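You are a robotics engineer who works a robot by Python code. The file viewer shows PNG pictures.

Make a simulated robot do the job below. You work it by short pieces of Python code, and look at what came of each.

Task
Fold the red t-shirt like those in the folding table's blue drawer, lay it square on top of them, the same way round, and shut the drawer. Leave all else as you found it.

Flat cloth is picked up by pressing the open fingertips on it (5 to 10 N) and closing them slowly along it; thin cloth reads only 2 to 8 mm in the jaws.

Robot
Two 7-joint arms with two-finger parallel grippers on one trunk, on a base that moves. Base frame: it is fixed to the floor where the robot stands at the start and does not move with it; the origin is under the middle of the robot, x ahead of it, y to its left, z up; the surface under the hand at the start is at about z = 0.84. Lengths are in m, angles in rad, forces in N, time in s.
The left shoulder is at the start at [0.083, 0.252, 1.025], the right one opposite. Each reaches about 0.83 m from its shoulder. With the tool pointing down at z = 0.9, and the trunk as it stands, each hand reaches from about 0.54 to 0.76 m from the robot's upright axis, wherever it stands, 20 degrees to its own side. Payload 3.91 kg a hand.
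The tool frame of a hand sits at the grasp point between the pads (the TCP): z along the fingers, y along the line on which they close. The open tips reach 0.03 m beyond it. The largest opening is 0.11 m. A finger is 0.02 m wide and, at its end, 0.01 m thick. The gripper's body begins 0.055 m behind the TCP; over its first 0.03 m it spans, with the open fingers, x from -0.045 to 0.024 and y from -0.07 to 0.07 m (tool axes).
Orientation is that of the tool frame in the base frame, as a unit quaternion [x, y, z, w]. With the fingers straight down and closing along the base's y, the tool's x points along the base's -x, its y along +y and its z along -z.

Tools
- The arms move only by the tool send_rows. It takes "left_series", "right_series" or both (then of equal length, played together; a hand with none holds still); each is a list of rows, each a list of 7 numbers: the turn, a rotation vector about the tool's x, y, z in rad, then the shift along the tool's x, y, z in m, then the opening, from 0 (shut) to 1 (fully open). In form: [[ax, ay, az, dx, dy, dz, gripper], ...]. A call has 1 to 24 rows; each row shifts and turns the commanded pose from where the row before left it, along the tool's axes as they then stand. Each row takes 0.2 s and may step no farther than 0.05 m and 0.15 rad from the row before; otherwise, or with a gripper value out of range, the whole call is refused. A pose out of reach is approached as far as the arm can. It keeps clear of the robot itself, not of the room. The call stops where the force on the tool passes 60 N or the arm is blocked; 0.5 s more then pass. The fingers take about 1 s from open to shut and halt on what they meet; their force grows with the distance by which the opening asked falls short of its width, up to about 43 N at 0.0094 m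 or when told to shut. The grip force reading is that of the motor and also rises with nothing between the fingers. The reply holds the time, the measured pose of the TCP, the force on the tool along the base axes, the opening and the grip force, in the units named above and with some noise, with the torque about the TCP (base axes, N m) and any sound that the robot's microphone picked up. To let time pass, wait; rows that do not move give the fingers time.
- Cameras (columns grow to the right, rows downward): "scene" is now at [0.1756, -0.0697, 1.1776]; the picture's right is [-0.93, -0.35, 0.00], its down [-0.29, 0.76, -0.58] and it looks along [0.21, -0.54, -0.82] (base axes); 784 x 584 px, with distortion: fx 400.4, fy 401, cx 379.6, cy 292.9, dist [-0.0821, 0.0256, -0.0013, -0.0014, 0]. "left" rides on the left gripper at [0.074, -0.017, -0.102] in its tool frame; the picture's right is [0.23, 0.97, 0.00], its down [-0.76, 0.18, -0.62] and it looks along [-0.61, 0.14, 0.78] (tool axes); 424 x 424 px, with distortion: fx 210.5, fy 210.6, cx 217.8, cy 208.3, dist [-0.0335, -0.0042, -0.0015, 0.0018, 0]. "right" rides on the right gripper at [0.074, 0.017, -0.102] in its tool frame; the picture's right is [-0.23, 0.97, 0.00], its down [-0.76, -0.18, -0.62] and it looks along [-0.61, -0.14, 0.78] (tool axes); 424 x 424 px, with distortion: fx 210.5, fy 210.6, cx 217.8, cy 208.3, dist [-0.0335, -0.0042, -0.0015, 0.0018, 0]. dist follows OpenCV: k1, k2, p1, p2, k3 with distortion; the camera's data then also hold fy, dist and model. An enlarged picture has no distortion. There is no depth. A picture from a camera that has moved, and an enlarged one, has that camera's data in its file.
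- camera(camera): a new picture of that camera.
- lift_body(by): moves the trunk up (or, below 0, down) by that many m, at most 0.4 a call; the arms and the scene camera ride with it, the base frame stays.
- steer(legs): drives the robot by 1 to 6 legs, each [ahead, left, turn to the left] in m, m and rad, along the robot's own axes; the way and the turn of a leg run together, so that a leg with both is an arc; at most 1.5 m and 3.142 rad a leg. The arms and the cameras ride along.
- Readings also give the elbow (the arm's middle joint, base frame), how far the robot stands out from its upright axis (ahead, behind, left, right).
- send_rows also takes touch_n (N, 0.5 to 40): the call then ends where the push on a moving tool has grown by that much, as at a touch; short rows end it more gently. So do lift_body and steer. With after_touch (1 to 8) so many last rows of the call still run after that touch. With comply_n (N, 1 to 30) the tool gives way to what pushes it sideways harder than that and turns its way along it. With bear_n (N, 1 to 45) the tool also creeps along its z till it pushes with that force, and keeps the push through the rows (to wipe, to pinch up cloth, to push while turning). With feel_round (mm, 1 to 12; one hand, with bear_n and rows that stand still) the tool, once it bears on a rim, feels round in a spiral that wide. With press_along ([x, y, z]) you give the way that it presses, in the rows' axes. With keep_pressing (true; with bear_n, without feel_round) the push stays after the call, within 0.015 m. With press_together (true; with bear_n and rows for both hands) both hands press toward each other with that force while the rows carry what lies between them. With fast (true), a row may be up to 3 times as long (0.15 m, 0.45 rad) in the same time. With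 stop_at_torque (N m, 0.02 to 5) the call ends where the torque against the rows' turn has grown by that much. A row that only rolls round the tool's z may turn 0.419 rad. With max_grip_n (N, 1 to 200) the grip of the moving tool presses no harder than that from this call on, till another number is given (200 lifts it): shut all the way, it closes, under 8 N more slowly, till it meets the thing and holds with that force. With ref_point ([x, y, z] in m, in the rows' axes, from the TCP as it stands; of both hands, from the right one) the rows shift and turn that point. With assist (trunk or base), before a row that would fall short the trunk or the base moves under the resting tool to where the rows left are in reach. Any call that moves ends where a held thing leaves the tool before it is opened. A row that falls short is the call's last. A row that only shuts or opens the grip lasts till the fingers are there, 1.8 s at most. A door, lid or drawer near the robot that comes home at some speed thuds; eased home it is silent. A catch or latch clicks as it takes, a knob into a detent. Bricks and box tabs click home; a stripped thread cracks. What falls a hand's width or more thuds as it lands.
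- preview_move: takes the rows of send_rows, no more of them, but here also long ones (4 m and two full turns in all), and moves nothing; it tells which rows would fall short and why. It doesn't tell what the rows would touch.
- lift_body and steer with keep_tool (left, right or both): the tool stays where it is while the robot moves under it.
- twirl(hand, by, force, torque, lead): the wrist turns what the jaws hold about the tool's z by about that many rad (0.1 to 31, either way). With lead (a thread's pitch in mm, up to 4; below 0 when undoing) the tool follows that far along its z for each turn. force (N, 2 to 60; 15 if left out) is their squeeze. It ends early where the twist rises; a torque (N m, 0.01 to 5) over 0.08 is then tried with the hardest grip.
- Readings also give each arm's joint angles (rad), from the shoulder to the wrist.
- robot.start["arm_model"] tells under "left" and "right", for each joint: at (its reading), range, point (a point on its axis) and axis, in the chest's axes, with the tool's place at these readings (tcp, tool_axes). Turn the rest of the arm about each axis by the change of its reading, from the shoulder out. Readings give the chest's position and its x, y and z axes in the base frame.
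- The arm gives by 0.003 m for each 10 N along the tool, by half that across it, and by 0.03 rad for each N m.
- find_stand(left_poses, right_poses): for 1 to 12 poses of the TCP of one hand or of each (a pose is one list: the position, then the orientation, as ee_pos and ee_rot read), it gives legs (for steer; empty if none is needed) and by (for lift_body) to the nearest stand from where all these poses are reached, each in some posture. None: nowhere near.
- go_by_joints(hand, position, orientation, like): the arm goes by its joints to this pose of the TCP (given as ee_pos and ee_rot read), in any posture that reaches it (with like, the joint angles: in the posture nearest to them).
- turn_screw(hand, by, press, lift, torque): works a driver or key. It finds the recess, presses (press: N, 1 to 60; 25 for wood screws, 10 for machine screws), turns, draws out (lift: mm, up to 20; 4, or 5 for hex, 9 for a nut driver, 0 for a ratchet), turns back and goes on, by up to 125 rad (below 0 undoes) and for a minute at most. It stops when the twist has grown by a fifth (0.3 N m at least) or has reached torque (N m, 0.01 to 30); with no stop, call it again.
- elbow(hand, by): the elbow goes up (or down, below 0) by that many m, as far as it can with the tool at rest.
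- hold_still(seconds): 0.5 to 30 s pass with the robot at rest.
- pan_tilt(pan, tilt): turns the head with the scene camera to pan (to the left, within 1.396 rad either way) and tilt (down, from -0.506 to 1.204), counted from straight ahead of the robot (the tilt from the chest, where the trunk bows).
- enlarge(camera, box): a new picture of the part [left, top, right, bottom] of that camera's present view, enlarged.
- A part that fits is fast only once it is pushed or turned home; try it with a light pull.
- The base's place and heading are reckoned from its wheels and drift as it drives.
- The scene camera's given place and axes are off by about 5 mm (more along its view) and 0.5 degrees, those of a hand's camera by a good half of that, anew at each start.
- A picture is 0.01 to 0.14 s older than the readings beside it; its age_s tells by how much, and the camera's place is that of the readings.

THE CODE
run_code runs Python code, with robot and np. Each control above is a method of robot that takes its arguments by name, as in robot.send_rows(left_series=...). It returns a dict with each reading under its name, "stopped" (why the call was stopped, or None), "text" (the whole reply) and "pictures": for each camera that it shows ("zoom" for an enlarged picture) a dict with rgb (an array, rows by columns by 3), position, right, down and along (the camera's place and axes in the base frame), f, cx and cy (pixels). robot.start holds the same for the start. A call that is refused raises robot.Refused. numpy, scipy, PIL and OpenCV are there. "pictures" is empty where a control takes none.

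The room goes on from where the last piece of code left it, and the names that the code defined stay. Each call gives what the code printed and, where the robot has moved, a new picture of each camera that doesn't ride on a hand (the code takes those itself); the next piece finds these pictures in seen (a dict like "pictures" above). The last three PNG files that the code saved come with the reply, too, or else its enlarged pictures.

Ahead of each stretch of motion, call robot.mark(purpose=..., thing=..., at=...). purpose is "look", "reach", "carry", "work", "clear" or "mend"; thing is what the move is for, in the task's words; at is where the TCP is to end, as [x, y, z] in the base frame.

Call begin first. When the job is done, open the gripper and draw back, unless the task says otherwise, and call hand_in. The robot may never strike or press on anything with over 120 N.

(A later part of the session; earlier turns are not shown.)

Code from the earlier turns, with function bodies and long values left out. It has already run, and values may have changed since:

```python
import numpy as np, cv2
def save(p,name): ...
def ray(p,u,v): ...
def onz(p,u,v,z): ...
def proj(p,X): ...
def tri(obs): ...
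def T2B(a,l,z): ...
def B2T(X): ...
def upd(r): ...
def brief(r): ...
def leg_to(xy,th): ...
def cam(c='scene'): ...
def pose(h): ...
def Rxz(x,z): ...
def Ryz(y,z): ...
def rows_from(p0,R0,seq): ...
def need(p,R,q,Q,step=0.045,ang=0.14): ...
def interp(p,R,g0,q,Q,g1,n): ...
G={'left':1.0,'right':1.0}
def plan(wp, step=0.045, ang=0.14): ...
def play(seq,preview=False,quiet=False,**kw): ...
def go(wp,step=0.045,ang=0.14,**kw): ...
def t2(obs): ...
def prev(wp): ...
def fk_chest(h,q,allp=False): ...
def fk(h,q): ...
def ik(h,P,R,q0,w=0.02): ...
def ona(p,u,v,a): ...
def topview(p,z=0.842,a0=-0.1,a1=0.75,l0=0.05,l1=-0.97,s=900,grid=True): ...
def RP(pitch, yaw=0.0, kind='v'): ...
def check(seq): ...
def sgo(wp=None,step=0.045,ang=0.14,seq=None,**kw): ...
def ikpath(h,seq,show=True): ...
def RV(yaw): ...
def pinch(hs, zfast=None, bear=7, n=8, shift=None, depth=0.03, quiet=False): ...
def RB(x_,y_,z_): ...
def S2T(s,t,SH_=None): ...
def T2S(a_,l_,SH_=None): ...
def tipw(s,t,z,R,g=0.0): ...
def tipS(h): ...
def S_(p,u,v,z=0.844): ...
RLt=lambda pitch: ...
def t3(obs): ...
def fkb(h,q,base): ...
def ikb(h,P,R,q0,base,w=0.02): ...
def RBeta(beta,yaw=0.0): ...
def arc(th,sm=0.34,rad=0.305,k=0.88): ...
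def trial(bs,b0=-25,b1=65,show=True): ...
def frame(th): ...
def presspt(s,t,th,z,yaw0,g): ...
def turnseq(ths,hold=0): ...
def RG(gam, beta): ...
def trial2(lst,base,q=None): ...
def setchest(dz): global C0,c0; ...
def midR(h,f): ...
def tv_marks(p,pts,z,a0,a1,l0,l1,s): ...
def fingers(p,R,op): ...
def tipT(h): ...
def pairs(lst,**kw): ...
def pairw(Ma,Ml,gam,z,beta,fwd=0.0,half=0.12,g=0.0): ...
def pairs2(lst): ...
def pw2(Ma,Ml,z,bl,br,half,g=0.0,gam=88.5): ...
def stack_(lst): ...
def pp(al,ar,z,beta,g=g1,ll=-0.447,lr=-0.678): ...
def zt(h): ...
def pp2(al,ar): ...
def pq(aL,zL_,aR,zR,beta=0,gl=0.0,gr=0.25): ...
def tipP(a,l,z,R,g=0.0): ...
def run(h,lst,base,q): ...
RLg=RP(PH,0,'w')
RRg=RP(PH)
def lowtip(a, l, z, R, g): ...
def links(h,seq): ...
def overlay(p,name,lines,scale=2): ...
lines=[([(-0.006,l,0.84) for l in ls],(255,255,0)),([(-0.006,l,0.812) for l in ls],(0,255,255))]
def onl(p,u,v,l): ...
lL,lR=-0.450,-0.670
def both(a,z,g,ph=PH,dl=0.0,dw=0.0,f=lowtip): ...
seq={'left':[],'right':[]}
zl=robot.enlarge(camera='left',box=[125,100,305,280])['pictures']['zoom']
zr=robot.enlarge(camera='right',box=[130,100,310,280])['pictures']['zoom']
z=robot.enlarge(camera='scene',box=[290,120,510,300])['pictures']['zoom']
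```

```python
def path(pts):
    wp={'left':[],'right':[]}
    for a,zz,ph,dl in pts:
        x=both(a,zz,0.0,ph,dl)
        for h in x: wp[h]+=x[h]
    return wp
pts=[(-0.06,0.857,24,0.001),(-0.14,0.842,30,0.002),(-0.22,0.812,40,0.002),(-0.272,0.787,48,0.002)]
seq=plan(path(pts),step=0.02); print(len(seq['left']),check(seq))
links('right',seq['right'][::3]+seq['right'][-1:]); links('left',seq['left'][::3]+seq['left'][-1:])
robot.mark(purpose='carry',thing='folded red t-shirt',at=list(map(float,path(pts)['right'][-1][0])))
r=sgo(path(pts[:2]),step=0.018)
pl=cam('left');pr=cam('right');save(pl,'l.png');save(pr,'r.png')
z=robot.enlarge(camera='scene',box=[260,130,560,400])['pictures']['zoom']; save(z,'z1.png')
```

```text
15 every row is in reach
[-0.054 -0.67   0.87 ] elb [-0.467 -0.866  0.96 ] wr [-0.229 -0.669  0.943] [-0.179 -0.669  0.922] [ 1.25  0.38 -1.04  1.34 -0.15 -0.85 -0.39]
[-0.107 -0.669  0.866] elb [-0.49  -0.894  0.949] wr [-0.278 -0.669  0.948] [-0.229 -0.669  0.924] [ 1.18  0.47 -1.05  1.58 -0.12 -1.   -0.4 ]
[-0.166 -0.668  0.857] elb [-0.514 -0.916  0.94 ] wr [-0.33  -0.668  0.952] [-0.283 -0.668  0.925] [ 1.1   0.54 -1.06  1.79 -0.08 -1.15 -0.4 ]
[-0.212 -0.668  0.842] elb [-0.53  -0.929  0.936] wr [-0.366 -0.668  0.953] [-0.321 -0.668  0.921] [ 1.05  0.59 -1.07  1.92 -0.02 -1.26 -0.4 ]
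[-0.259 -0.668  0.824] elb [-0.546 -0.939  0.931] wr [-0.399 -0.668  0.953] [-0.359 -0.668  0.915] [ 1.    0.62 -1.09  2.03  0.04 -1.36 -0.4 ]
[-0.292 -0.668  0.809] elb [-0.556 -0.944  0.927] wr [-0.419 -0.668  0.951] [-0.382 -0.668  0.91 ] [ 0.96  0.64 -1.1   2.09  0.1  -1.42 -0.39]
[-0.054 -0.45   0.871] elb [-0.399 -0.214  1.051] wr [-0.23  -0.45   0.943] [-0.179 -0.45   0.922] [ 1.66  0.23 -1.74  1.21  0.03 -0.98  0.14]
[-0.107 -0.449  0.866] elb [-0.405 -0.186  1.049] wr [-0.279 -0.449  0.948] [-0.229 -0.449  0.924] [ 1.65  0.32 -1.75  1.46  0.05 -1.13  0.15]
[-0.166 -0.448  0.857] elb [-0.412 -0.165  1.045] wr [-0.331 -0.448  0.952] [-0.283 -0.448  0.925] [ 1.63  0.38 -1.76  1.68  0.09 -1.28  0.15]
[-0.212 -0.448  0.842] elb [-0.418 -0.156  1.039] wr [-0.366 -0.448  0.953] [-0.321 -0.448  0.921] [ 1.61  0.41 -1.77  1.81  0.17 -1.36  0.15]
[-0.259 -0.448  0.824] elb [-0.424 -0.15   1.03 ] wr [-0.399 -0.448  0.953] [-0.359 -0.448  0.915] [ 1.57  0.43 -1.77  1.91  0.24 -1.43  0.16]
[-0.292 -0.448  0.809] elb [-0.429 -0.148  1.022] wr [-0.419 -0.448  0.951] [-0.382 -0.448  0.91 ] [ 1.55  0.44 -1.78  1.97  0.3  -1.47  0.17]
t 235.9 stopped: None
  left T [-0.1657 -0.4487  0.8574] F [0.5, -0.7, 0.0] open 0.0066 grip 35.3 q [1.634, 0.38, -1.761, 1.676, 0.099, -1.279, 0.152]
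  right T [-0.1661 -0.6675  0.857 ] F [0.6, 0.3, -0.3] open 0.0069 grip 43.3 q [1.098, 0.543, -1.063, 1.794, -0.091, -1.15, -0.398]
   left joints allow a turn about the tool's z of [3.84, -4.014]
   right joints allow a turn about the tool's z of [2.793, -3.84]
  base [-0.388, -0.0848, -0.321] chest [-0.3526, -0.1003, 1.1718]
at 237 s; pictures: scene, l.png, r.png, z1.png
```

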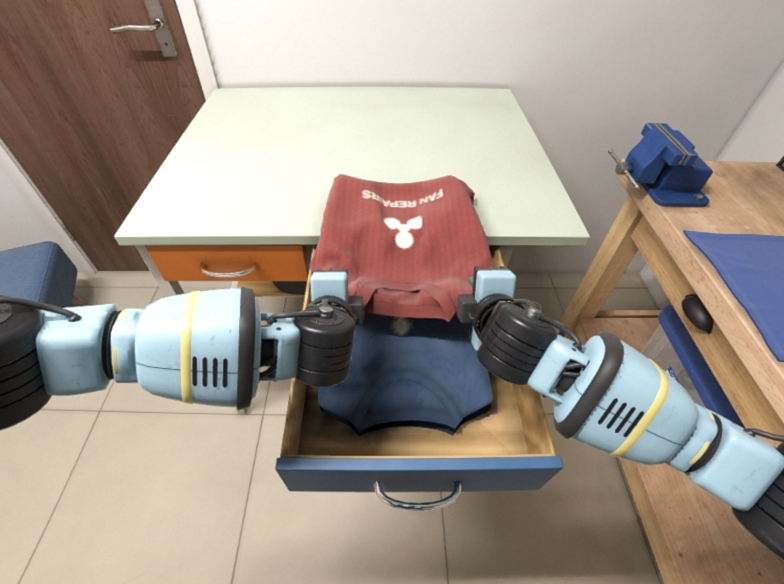

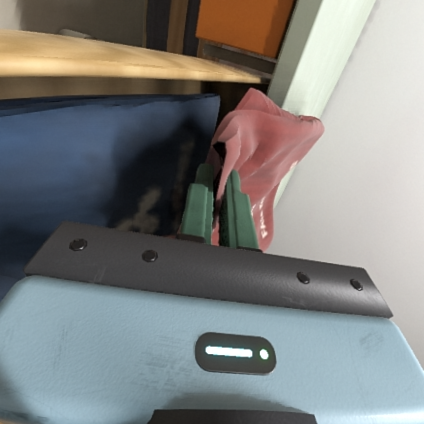

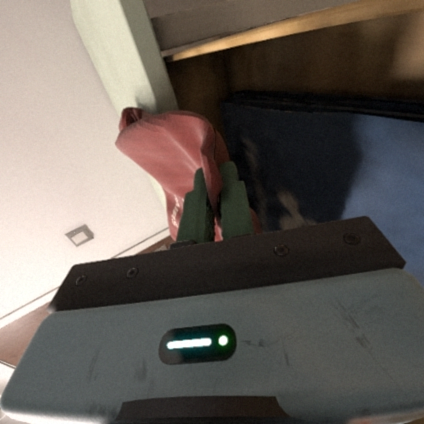

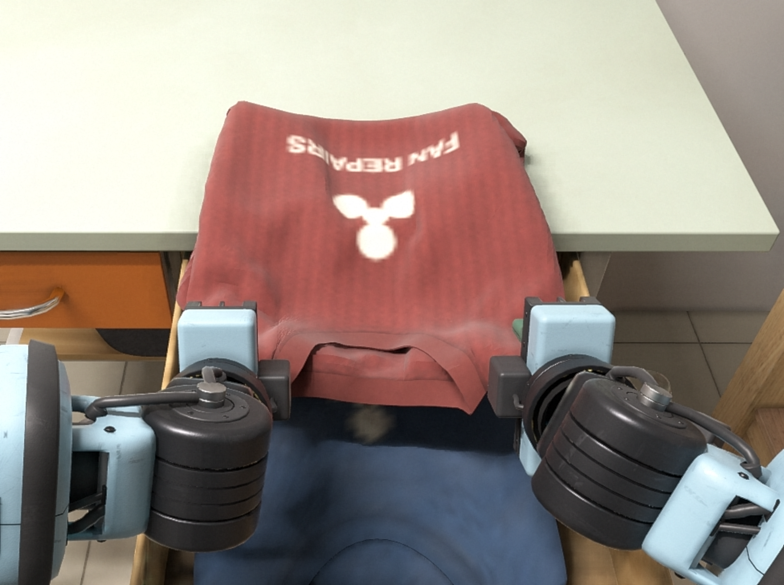

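```python
r=sgo(path([(-0.215,0.815,39,0.002),(-0.266,0.790,46,0.002)]),step=0.014)
pl=cam('left');pr=cam('right');save(pl,'l.png');save(pr,'r.png')
z=robot.enlarge(camera='scene',box=[250,200,580,500])['pictures']['zoom']; save(z,'z1.png')
```

```text
t 239.5 stopped: None
  left T [-0.2866 -0.4484  0.8113] F [0.7, -0.9, -0.1] open 0.0063 grip 35.2 q [1.55, 0.435, -1.785, 1.962, 0.258, -1.473, 0.18]
  right T [-0.2872 -0.6679  0.8122] F [1.0, -0.2, -0.3] open 0.0066 grip 42.9 q [0.958, 0.641, -1.098, 2.086, 0.058, -1.41, -0.384]
   left joints allow a turn about the tool's z of [3.84, -4.014]
   right joints allow a turn about the tool's z of [2.793, -3.84]
  base [-0.388, -0.0847, -0.321] chest [-0.3522, -0.1003, 1.1707]
at 240 s; pictures: scene, l.png, r.png, z1.png
```

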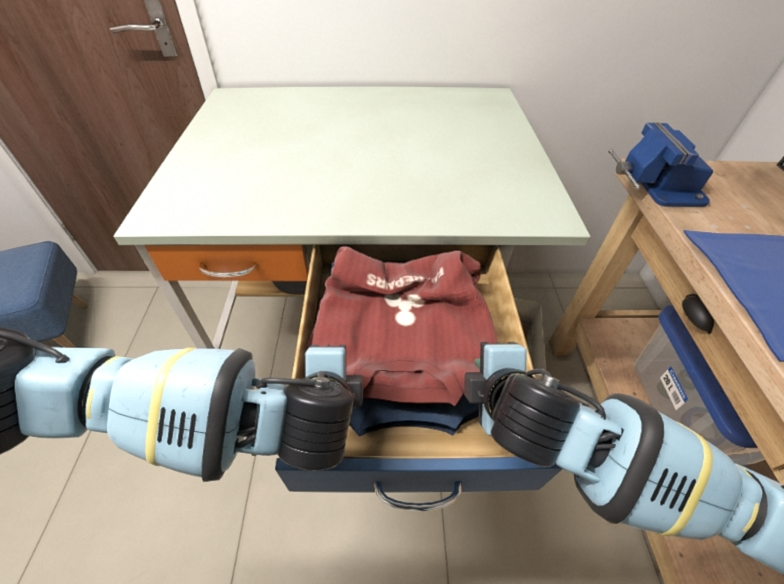

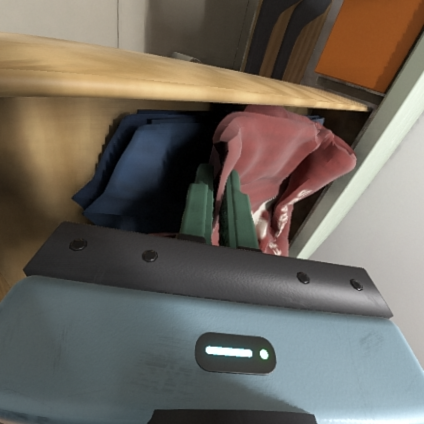

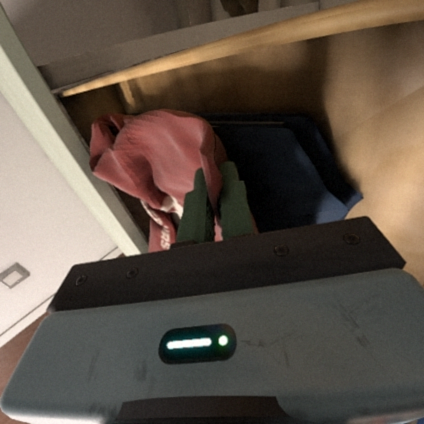

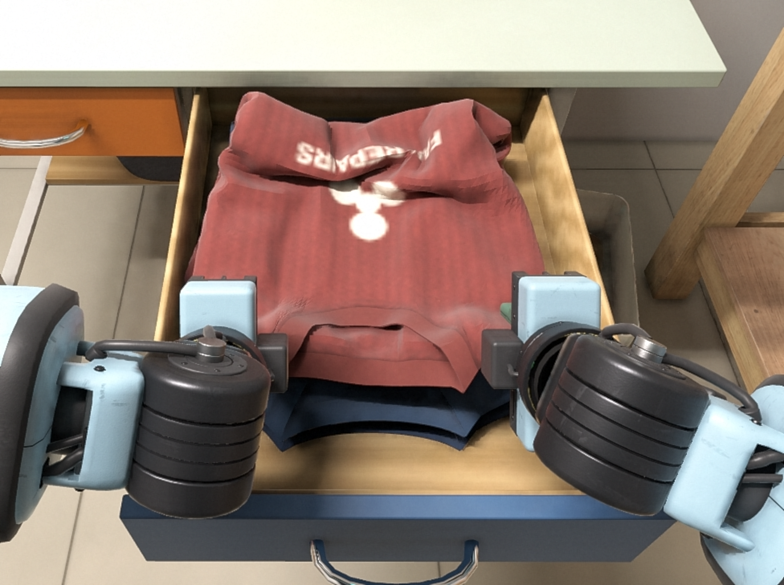

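```python
zl=robot.enlarge(camera='left',box=[200,85,375,260])['pictures']['zoom']
zr=robot.enlarge(camera='right',box=[75,90,245,260])['pictures']['zoom']
z=robot.enlarge(camera='scene',box=[300,230,510,386])['pictures']['zoom']; save(z,'z1.png')
overlay(zl,'zl.png',lines); overlay(zr,'zr.png',lines)
```

```text
at 240 s; pictures: z1.png, zl.png, zr.png
```

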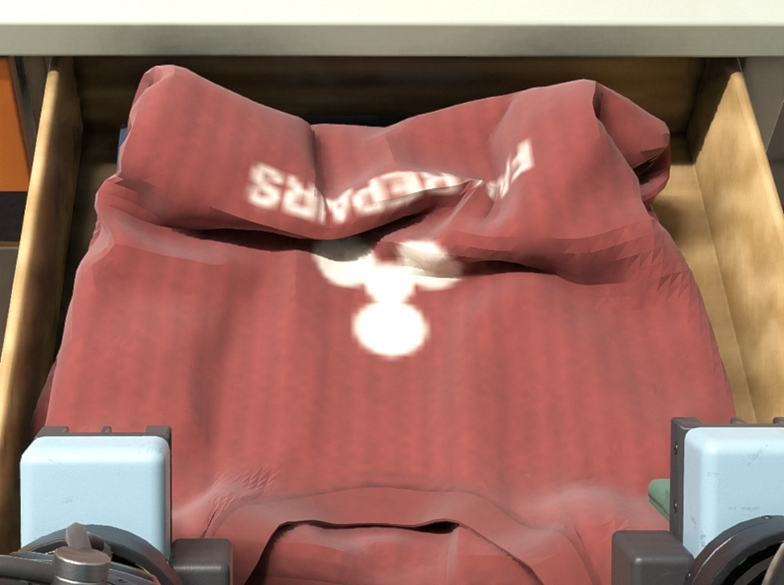

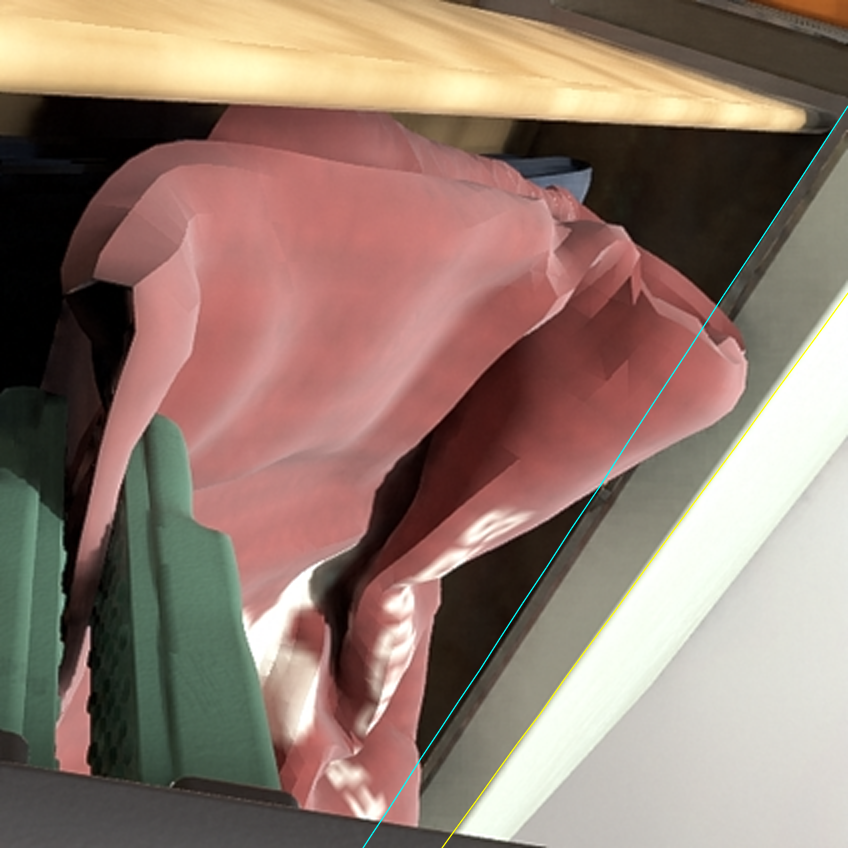

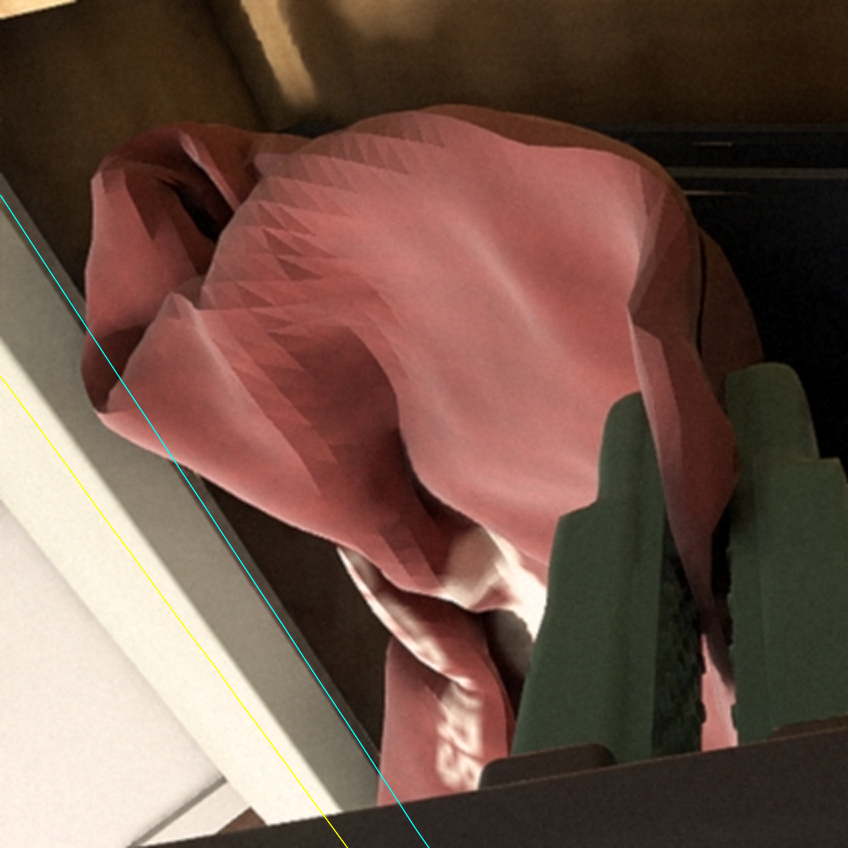

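```python
print('fold L top',t2([(z,163,67),(zl,743/2,370/2)]))
print('fold R top',t2([(z,596,82),(zr,103/2,413/2)]))
print('fold R outer',t2([(z,668,130),(zr,100/2,165/2)]))
print('crease L',t2([(z,108,182),(zl,620/2,228/2)]))
print('S',t2([(z,262,190),(zl,500/2,525/2)]))
print('S r',t2([(z,262,190),(zr,458/2,770/2)]))
print('blue corner',t2([(z,121,130),(zl,588/2,165/2)]))
print('logo',B2T(onz(z,391,328,0.77)),B2T(onz(z,391,328,0.78)))
print('back wall', B2T(onz(z,100,130,0.717)),B2T(onz(z,680,135,0.717)))
```

```text
fold L top (array([-0.0353, -0.4511,  0.8338]), array([ 4.5,  2.3,  4.5, -2.9]))
fold R top (array([-0.055 , -0.6547,  0.8347]), array([-15.7,  12.1, -19.3,  -7.8]))
fold R outer (array([-0.0429, -0.7037,  0.795 ]), array([-7. ,  4.2, -8.3, -4.9]))
crease L (array([-0.0772, -0.4232,  0.7947]), array([ 4.2,  2.1,  4.4, -3.3]))
S (array([-0.0997, -0.5003,  0.8124]), array([ 3.1,  2.5,  3.4, -1.7]))
S r (array([-0.0936, -0.4975,  0.8054]), array([-2.1,  3.2, -2.8, -0.7]))
blue corner (array([-0.0017, -0.4219,  0.7558]), array([ 6.2,  3.1,  5.5, -4.5]))
logo [-0.1493 -0.5607  0.77  ] [-0.1571 -0.5599  0.78  ]
back wall [ 0.0403 -0.3994  0.717 ] [ 0.0352 -0.7423  0.717 ]
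at 240 s; pictures: none, as the robot has not moved
```

```python
PE=49
w=path([(-0.272,0.779,PE,0.003)])
robot.mark(purpose='carry',thing='folded red t-shirt',at=list(map(float,w['right'][0][0])))
sgo(w,step=0.009,quiet=True)
wp={}
for h in ('left','right'):
    p,R,_=w[h][0]; zt=R.apply([0,0,1]); n=R.apply([0,1,0]); n=n if n[2]>0 else -n
    wp[h]=[(p+0.002*n,R,0.16),(p+0.002*n,R,0.28),(p-0.012*zt+0.001*n,R,0.28),(p-0.026*zt-0.002*n,R,0.28),(p-0.042*zt-0.004*n,R,0.28),(p-0.062*zt-0.006*n,R,0.28),(p-0.085*zt-0.004*n,R,0.28)]
robot.mark(purpose='clear',thing='folded red t-shirt',at=list(map(float,wp['right'][-1][0])))
r=sgo(wp)
pl=cam('left');pr=cam('right');save(pl,'l.png');save(pr,'r.png')
z=robot.enlarge(camera='scene',box=[250,200,580,500])['pictures']['zoom']; save(z,'z1.png')
```

```text
t 243.3 stopped: None
  left T [-0.3509 -0.4464  0.8636] F [0.1, -0.8, -0.2] open 0.0304 grip 0.1 q [1.585, 0.456, -1.737, 2.229, 0.38, -1.7, 0.215]
  right T [-0.3509 -0.6683  0.8623] F [0.8, -0.1, -0.4] open 0.0307 grip 0.1 q [0.944, 0.681, -1.073, 2.361, 0.136, -1.662, -0.377]
   left joints allow a turn about the tool's z of [4.189, -4.014]
   right joints allow a turn about the tool's z of [2.793, -3.84]
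  base [-0.388, -0.0847, -0.321] chest [-0.3524, -0.1001, 1.1708]
at 243 s; pictures: scene, l.png, r.png, z1.png
```

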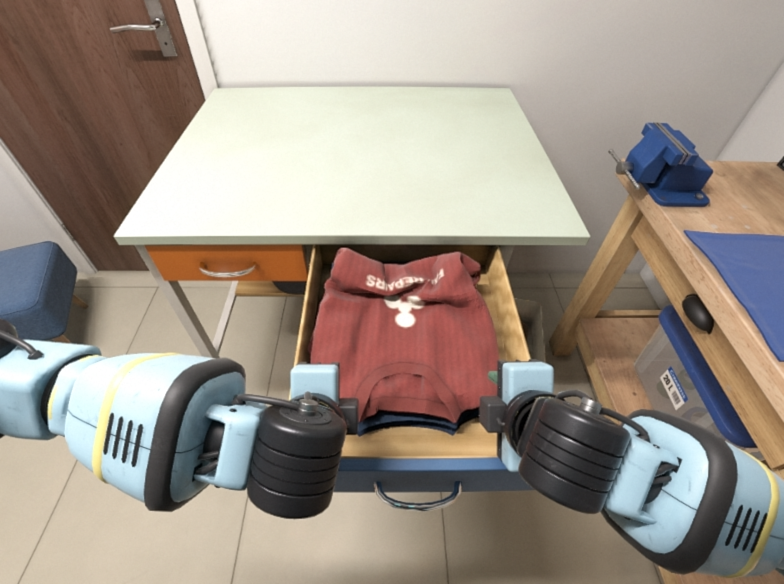

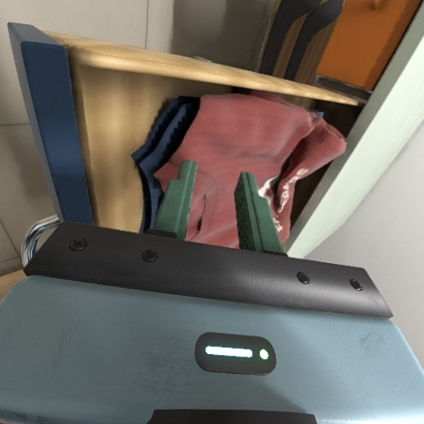

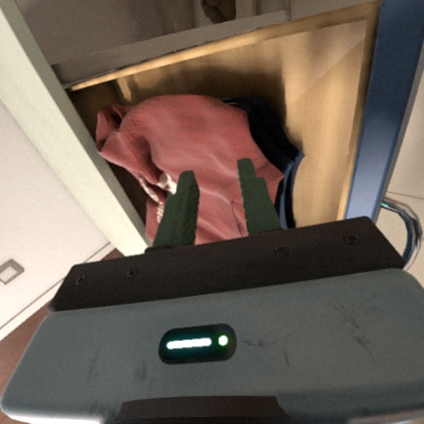

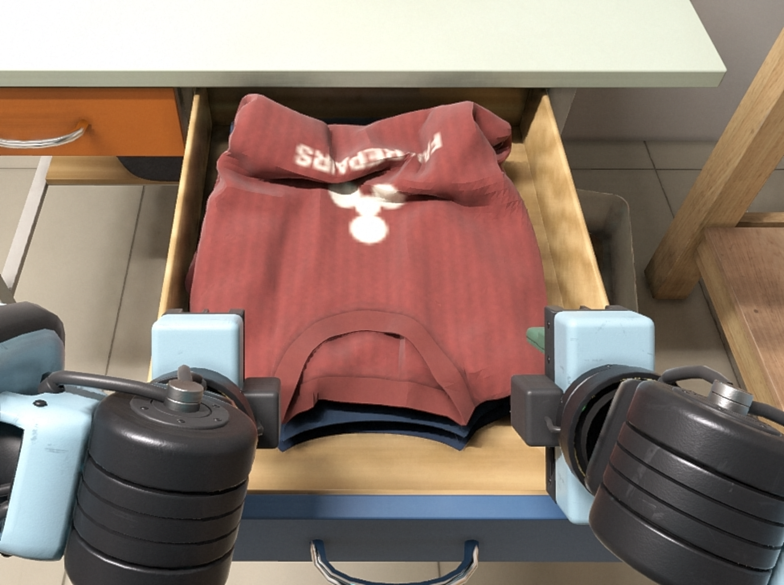

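```python
zl=robot.enlarge(camera='left',box=[125,80,355,260])['pictures']['zoom']; 
zr=robot.enlarge(camera='right',box=[85,80,315,260])['pictures']['zoom']
z=robot.enlarge(camera='scene',box=[290,235,520,445])['pictures']['zoom']; save(z,'z1.png')
overlay(zl,'zl.png',[]); overlay(zr,'zr.png',[])
print(zl['rgb'].shape,z['rgb'].shape)
```

```text
(424, 424, 3) (585, 784, 3)
at 243 s; pictures: z1.png, zl.png, zr.png
```

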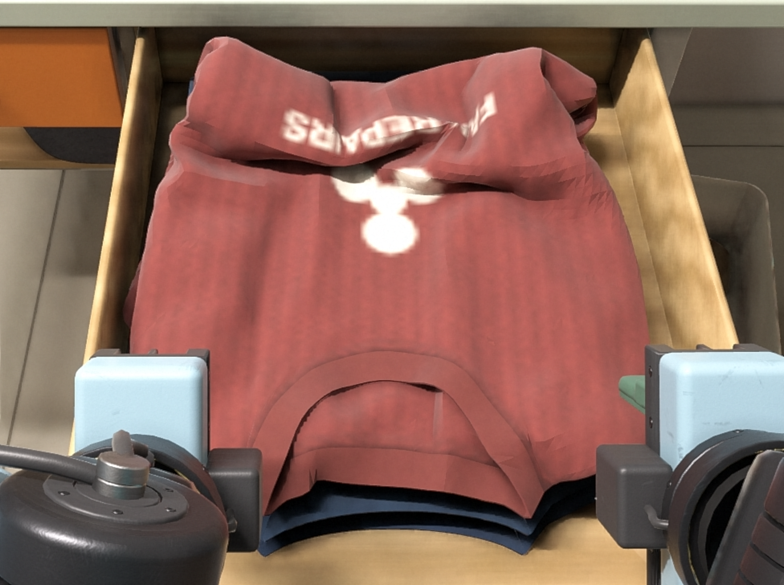

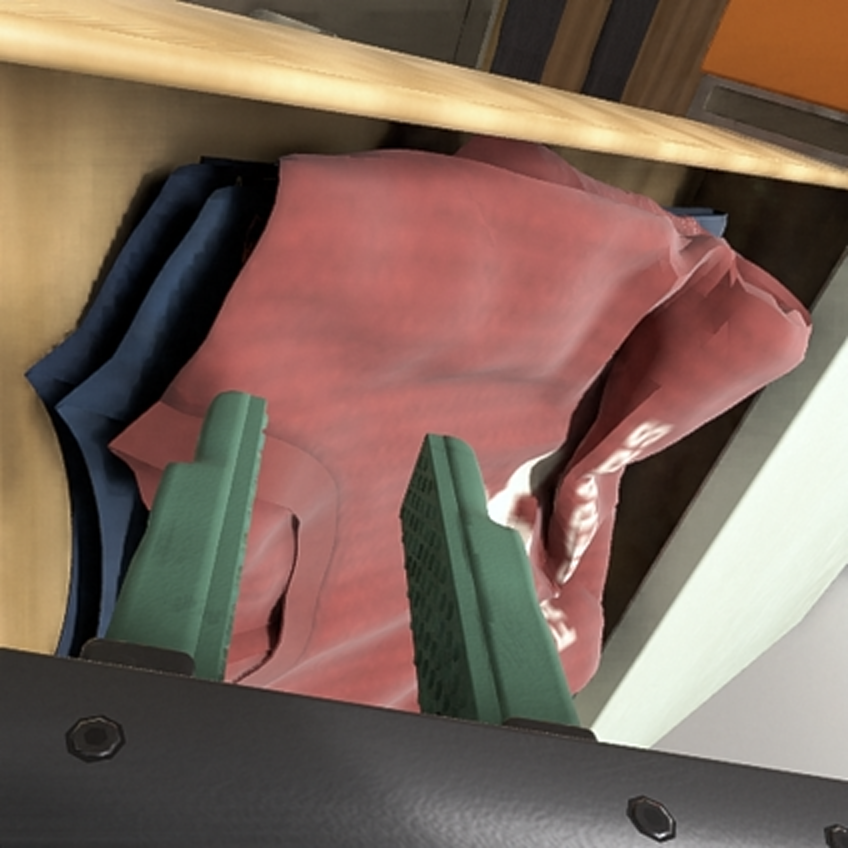

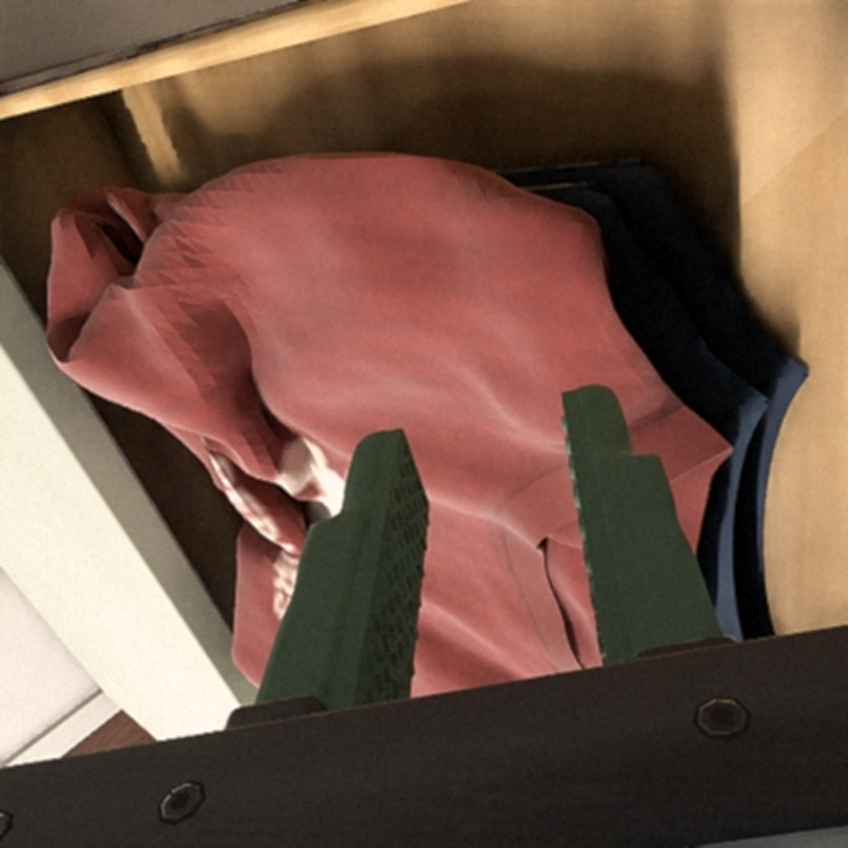

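```python
print('red tipR',t2([(z,530,518),(zr,733/2,448/2)]))
print('blue1 tipR',t2([(z,531,538),(zr,767/2,402/2)]))
print('blue2 tipR',t2([(z,525,555),(zr,808/2,373/2)]))
print('red tipL',t2([(z,266,516),(zl,108/2,445/2)]))
print('blue1 tipL',t2([(z,262,541),(zl,57/2,408/2)]))
print('blue2 tipL',t2([(z,266,556),(zl,25/2,376/2)]))
print('collar mid',t2([(z,437,388),(zr,543/2,540/2)]))
print('fold L top',t2([(z,220,38),(zl,808/2,335/2)]))
print('fold R top',t2([(z,541,49),(zr,62/2,362/2)]))
print('S',t2([(z,294,126),(zl,650/2,437/2)]))
print('crease L',t2([(z,178,128),(zl,725/2,243/2)]))
print('blue corner',t2([(z,190,82),(zl,726/2,215/2)]))
for u,v,nm in ((280,158,'shL red'),(238,184,'shL blue1'),(203,158,'shL blue2')):
    print(nm,[B2T(onz(zl,u/2,v/2,zz)).round(3) for zz in (0.735,0.75,0.765,0.775)])
for u,v,nm in ((597,218,'shR red'),(595,185,'shR blue1'),(645,160,'shR blue2')):
    print(nm,[B2T(onz(zr,u/2,v/2,zz)).round(3) for zz in (0.735,0.75,0.765,0.775)])
```

```text
red tipR (array([-0.3431, -0.6269,  0.7657]), array([-0.1,  1.6, -1.6, -0.1]))
blue1 tipR (array([-0.3445, -0.6302,  0.7455]), array([-0. , -0.7,  0.6,  0. ]))
blue2 tipR (array([-0.3469, -0.6294,  0.7257]), array([ 0. ,  0.7, -0.7,  0. ]))
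red tipL (array([-0.3426, -0.4857,  0.7695]), array([ 0. ,  0.4,  0.5, -0. ]))
blue1 tipL (array([-0.3489, -0.483 ,  0.752 ]), array([-0. ,  0.1,  0.2,  0. ]))
blue2 tipL (array([-0.3487, -0.4844,  0.7306]), array([-0. ,  0. ,  0.1,  0. ]))
collar mid (array([-0.2728, -0.5806,  0.7768]), array([-1.3,  4.3, -3.6, -0.6]))
fold L top (array([-0.0368, -0.4504,  0.8319]), array([ 3.8,  2.2,  3.4, -2.1]))
fold R top (array([-0.0555, -0.6551,  0.8328]), array([-10.1,   8.7, -10.9,  -4.4]))
S (array([-0.1032, -0.5007,  0.815 ]), array([ 3.7,  3.2,  3.5, -1.7]))
crease L (array([-0.087 , -0.4225,  0.797 ]), array([ 3.4,  2. ,  3.1, -2.3]))
blue corner (array([-0.0064, -0.4223,  0.7597]), array([ 4.6,  2.6,  3.8, -2.9]))
shL red [array([-0.273, -0.421,  0.735]), array([-0.285, -0.417,  0.75 ]), array([-0.297, -0.414,  0.765]), array([-0.305, -0.411,  0.775])]
shL blue1 [array([-0.287, -0.429,  0.735]), array([-0.298, -0.424,  0.75 ]), array([-0.309, -0.42 ,  0.765]), array([-0.316, -0.417,  0.775])]
shL blue2 [array([-0.3  , -0.423,  0.735]), array([-0.31 , -0.419,  0.75 ]), array([-0.32 , -0.415,  0.765]), array([-0.326, -0.412,  0.775])]
shR red [array([-0.287, -0.677,  0.735]), array([-0.298, -0.682,  0.75 ]), array([-0.309, -0.687,  0.765]), array([-0.316, -0.69 ,  0.775])]
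shR blue1 [array([-0.288, -0.686,  0.735]), array([-0.299, -0.69 ,  0.75 ]), array([-0.31 , -0.695,  0.765]), array([-0.317, -0.697,  0.775])]
shR blue2 [array([-0.305, -0.692,  0.735]), array([-0.315, -0.696,  0.75 ]), array([-0.324, -0.699,  0.765]), array([-0.331, -0.702,  0.775])]
at 243 s; pictures: none, as the robot has not moved
```

```python
def two(a,zz,ph,g,lLe=-0.475,lRi=-0.640,daL=0.0):
    return {'left':[tipP(a+daL,lLe,zz,RP(ph,0,'w'),g)],'right':[tipP(a,lRi,zz,RP(ph),g)]}
def cat(*ws):
    return {h:sum((w[h] for w in ws),[]) for h in ws[0]}
w1=cat(two(-0.22,0.862,53,0.1,-0.46,-0.655),two(-0.125,0.862,55,0.03,daL=0.005),two(-0.098,0.842,55,0.03,daL=0.008))
w2=cat(two(-0.075,0.815,55,0.03,daL=0.006),two(-0.052,0.793,55,0.03,daL=0.003),two(-0.026,0.783,55,0.03))
print(check(plan(cat(w1,w2))))
robot.mark(purpose='reach',thing='fold end of the red t-shirt',at=list(map(float,w1['right'][-1][0])))
sgo(w1,step=0.04,quiet=True)
robot.mark(purpose='work',thing='fold end of the red t-shirt',at=list(map(float,w2['right'][-1][0])))
r=sgo(w2,step=0.015,touch_n=5)
pl=cam('left');pr=cam('right');save(pl,'l.png');save(pr,'r.png')
z=robot.enlarge(camera='scene',box=[290,235,520,445])['pictures']['zoom']; save(z,'z1.png')
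```

```text
every row is in reach
t 250.2 stopped: None
  left T [-0.0439 -0.4758  0.8083] F [0.0, -0.3, 0.4] open 0.003 grip 0.1 q [1.641, -0.052, -1.532, 0.606, 0.827, -0.88, -0.646]
  right T [-0.0426 -0.6398  0.8081] F [0.0, 0.3, 0.4] open 0.0033 grip 0.2 q [1.417, 0.124, -0.963, 0.853, 0.454, -1.028, -0.904]
   left joints allow a turn about the tool's z of [2.443, -4.014]
   right joints allow a turn about the tool's z of [4.363, -2.443]
  base [-0.388, -0.0847, -0.321] chest [-0.3524, -0.1003, 1.1708]
at 251 s; pictures: scene, l.png, r.png, z1.png
```

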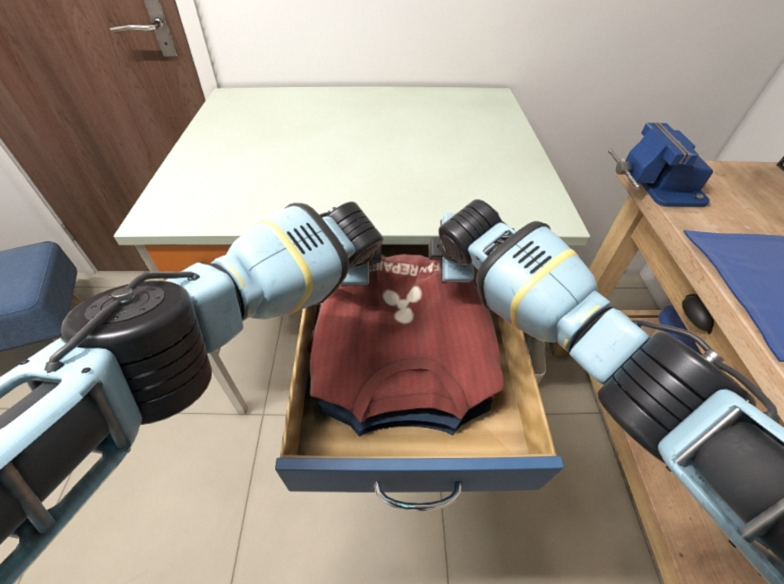

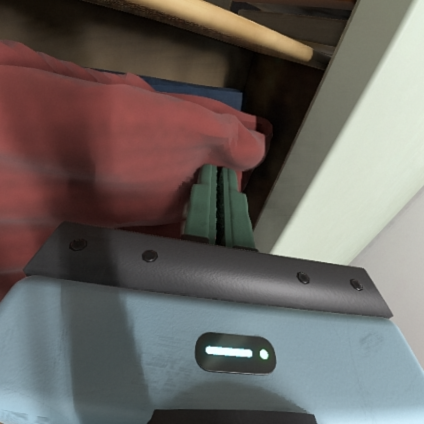

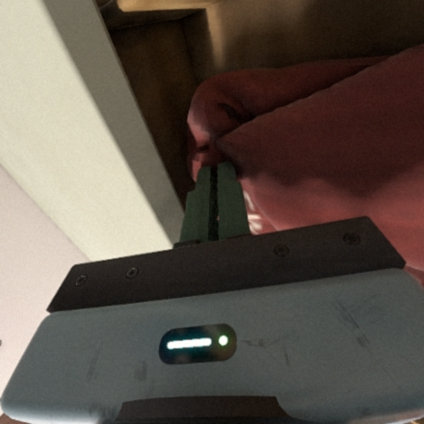

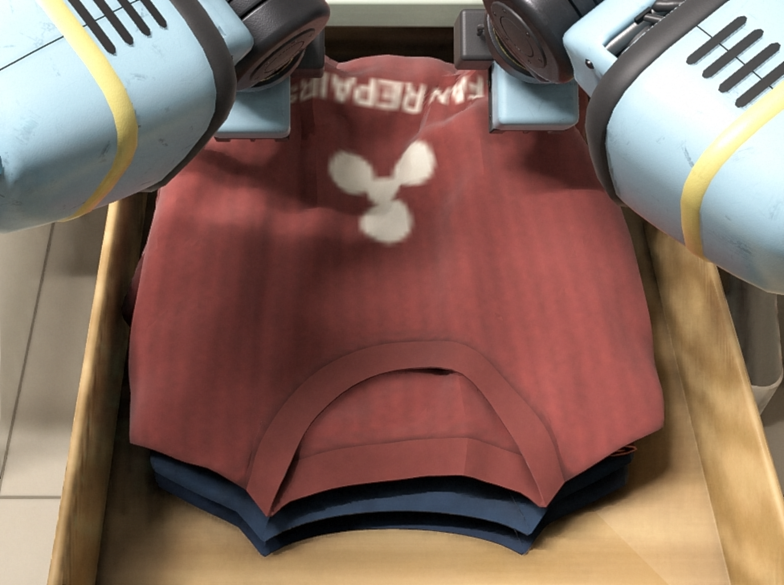

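```python
zl=robot.enlarge(camera='left',box=[120,50,320,250])['pictures']['zoom']; 
zr=robot.enlarge(camera='right',box=[130,40,330,240])['pictures']['zoom']
for zz_,nm in ((zl,'zl.png'),(zr,'zr.png')):
    zz_=dict(zz_); zz_['rgb']=(255*(zz_['rgb']/255.)**0.65).astype(np.uint8); overlay(zz_,nm,lines)
z=robot.enlarge(camera='scene',box=[340,225,480,330])['pictures']['zoom']; save(z,'z1.png')
```

```text
at 251 s; pictures: zl.png, zr.png, z1.png
```

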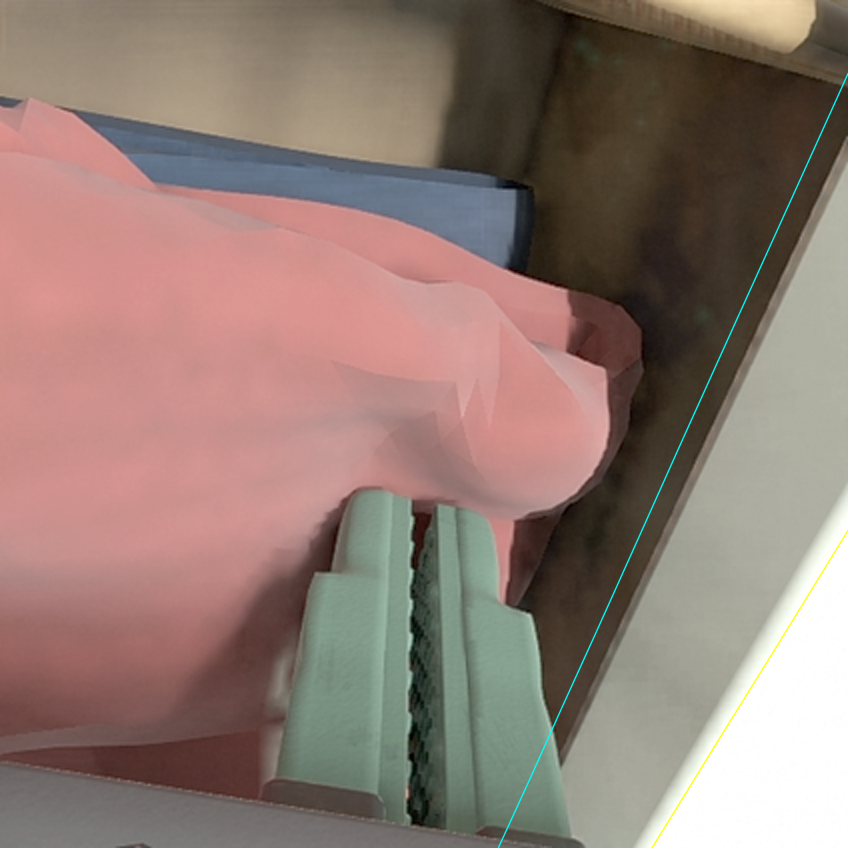

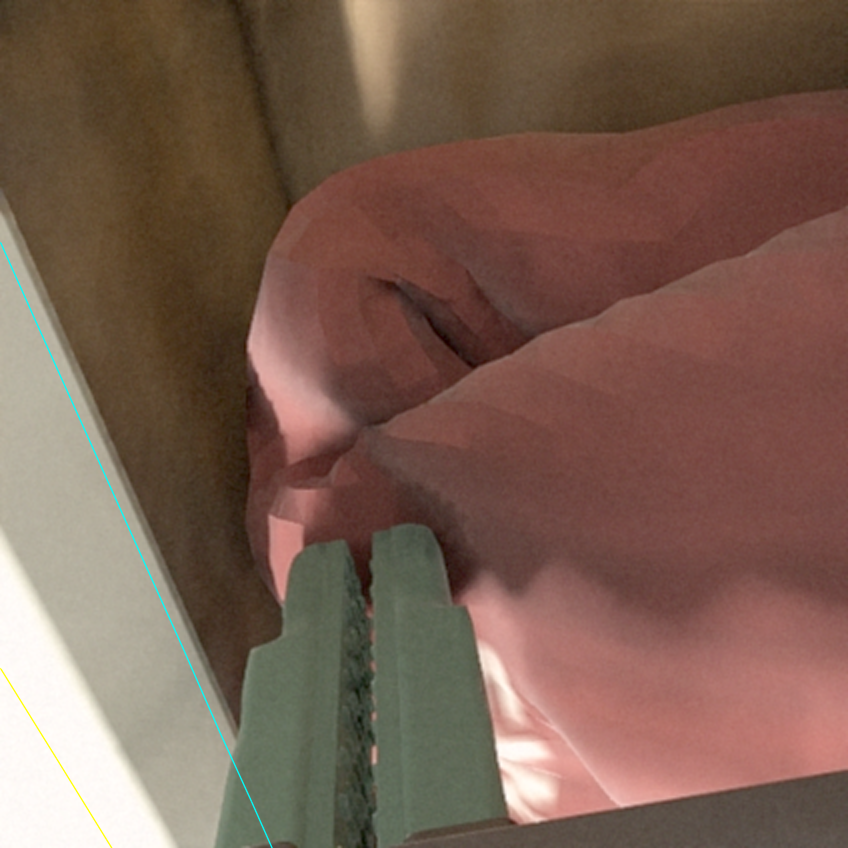

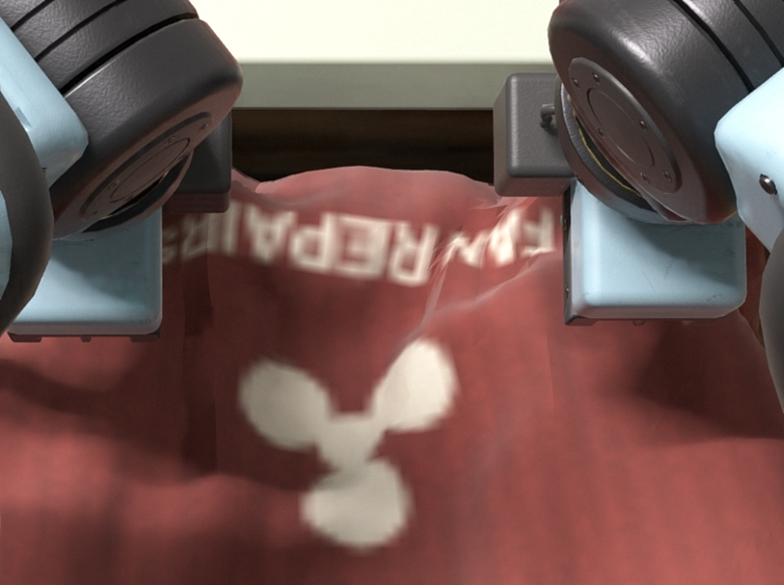

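```python
w2=cat(two(-0.024,0.777,55,0.03,-0.470,-0.649),two(-0.024,0.775,55,0.03,-0.462,-0.664))
robot.mark(purpose='work',thing='fold end of the red t-shirt',at=list(map(float,w2['right'][-1][0])))
r=sgo(w2,step=0.008,touch_n=5)
w3=cat(two(-0.030,0.80,55,0.03,-0.462,-0.664),two(-0.06,0.84,53,0.03,-0.455,-0.668),two(-0.17,0.88,45,0.1,-0.40,-0.70))
robot.mark(purpose='clear',thing='red t-shirt',at=list(map(float,w3['right'][-1][0])))
r=sgo(w3,step=0.035)
pl=cam('left');pr=cam('right');save(pl,'l.png');save(pr,'r.png')
z=robot.enlarge(camera='scene',box=[290,235,520,445])['pictures']['zoom']; save(z,'z1.png')
```

```text
t 252.1 stopped: None
  left T [-0.0408 -0.4625  0.8005] F [-0.2, -1.8, 1.9] open 0.0026 grip 0.3 q [1.627, -0.035, -1.527, 0.595, 0.827, -0.853, -0.668]
  right T [-0.0409 -0.6637  0.7999] F [0.9, 1.4, 2.0] open 0.0033 grip 0.0 q [1.401, 0.164, -0.949, 0.857, 0.475, -0.998, -0.941]
   left joints allow a turn about the tool's z of [2.443, -4.014]
   right joints allow a turn about the tool's z of [4.538, -2.443]
  base [-0.388, -0.0847, -0.321] chest [-0.3527, -0.1001, 1.1708]
t 254.7 stopped: None
  left T [-0.1905 -0.3999  0.9016] F [0.4, -0.7, 0.0] open 0.0109 grip 0.1 q [1.705, 0.56, -1.609, 1.871, 0.496, -1.33, -0.093]
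  right T [-0.1921 -0.7001  0.9005] F [0.5, 0.2, -0.3] open 0.0112 grip 0.0 q [1.166, 0.627, -0.93, 1.944, 0.326, -1.396, -0.599]
   left joints allow a turn about the tool's z of [3.665, -4.363]
   right joints allow a turn about the tool's z of [3.142, -3.491]
  base [-0.388, -0.0847, -0.321] chest [-0.3526, -0.1, 1.1715]
at 255 s; pictures: scene, l.png, r.png, z1.png
```

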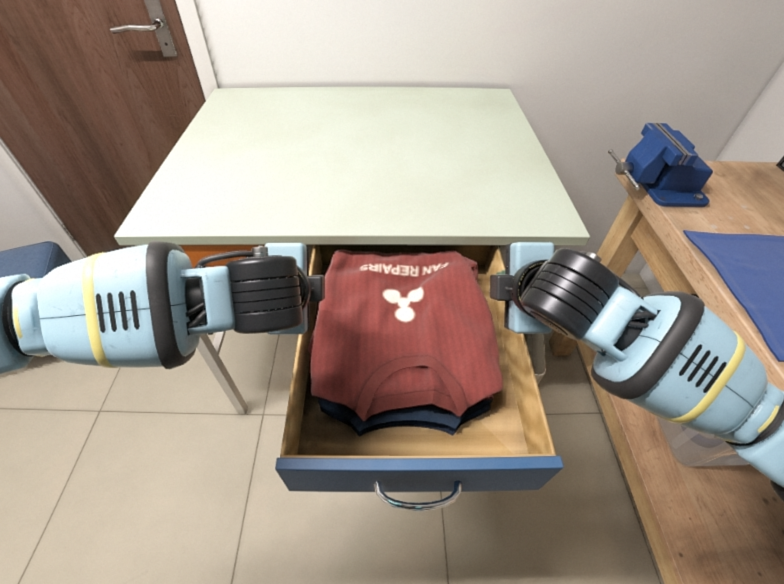

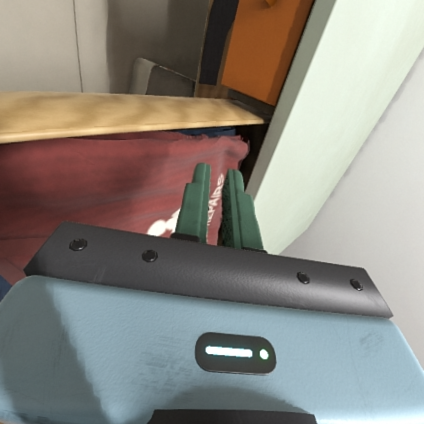

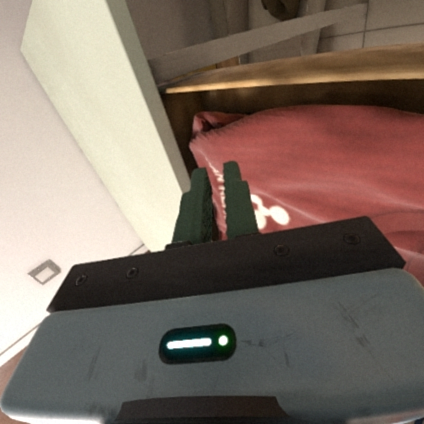

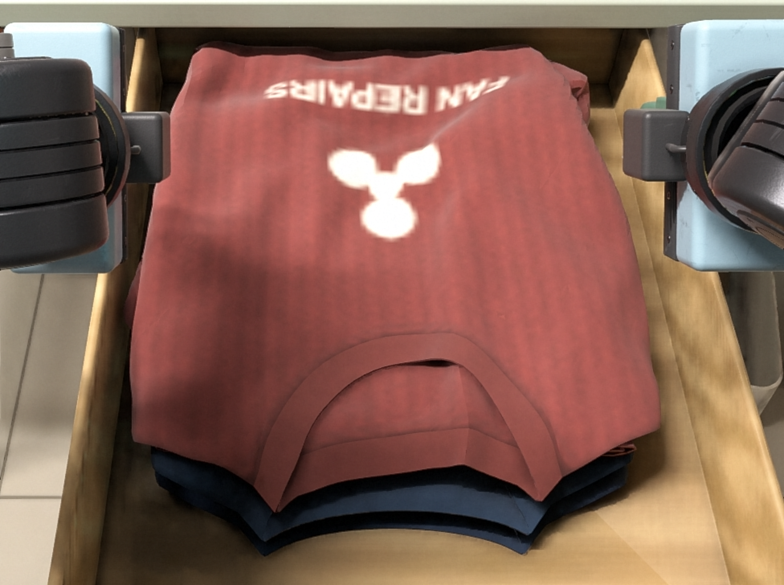

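```python
zl=robot.enlarge(camera='left',box=[140,110,280,250])['pictures']['zoom']; 
zr=robot.enlarge(camera='right',box=[165,85,325,245])['pictures']['zoom']
for zz_,nm in ((zl,'zl.png'),(zr,'zr.png')):
    zz_=dict(zz_); zz_['rgb']=(255*(zz_['rgb']/255.)**0.7).astype(np.uint8); overlay(zz_,nm,lines)
z3=robot.enlarge(camera='scene',box=[315,230,495,330])['pictures']['zoom']; save(z3,'z1.png')
for nm,u,v,zz in (('tipL',275,512,0.768),('tipR',543,502,0.768),('shL',135,441,0.772),('shR',660,428,0.775),('hemR',636,447,0.757),('peepL',124,305,0.765),('midR',640,270,0.775),('midL',142,260,0.775)):
    print(nm,B2T(onz(z,u,v,zz)).round(3))
```

```text
tipL [-0.34  -0.49   0.768]
tipR [-0.334 -0.635  0.768]
shL [-0.3   -0.411  0.772]
shR [-0.294 -0.705  0.775]
hemR [-0.297 -0.695  0.757]
peepL [-0.205 -0.393  0.765]
midR [-0.186 -0.715  0.775]
midL [-0.178 -0.403  0.775]
at 255 s; pictures: zl.png, zr.png, z1.png
```

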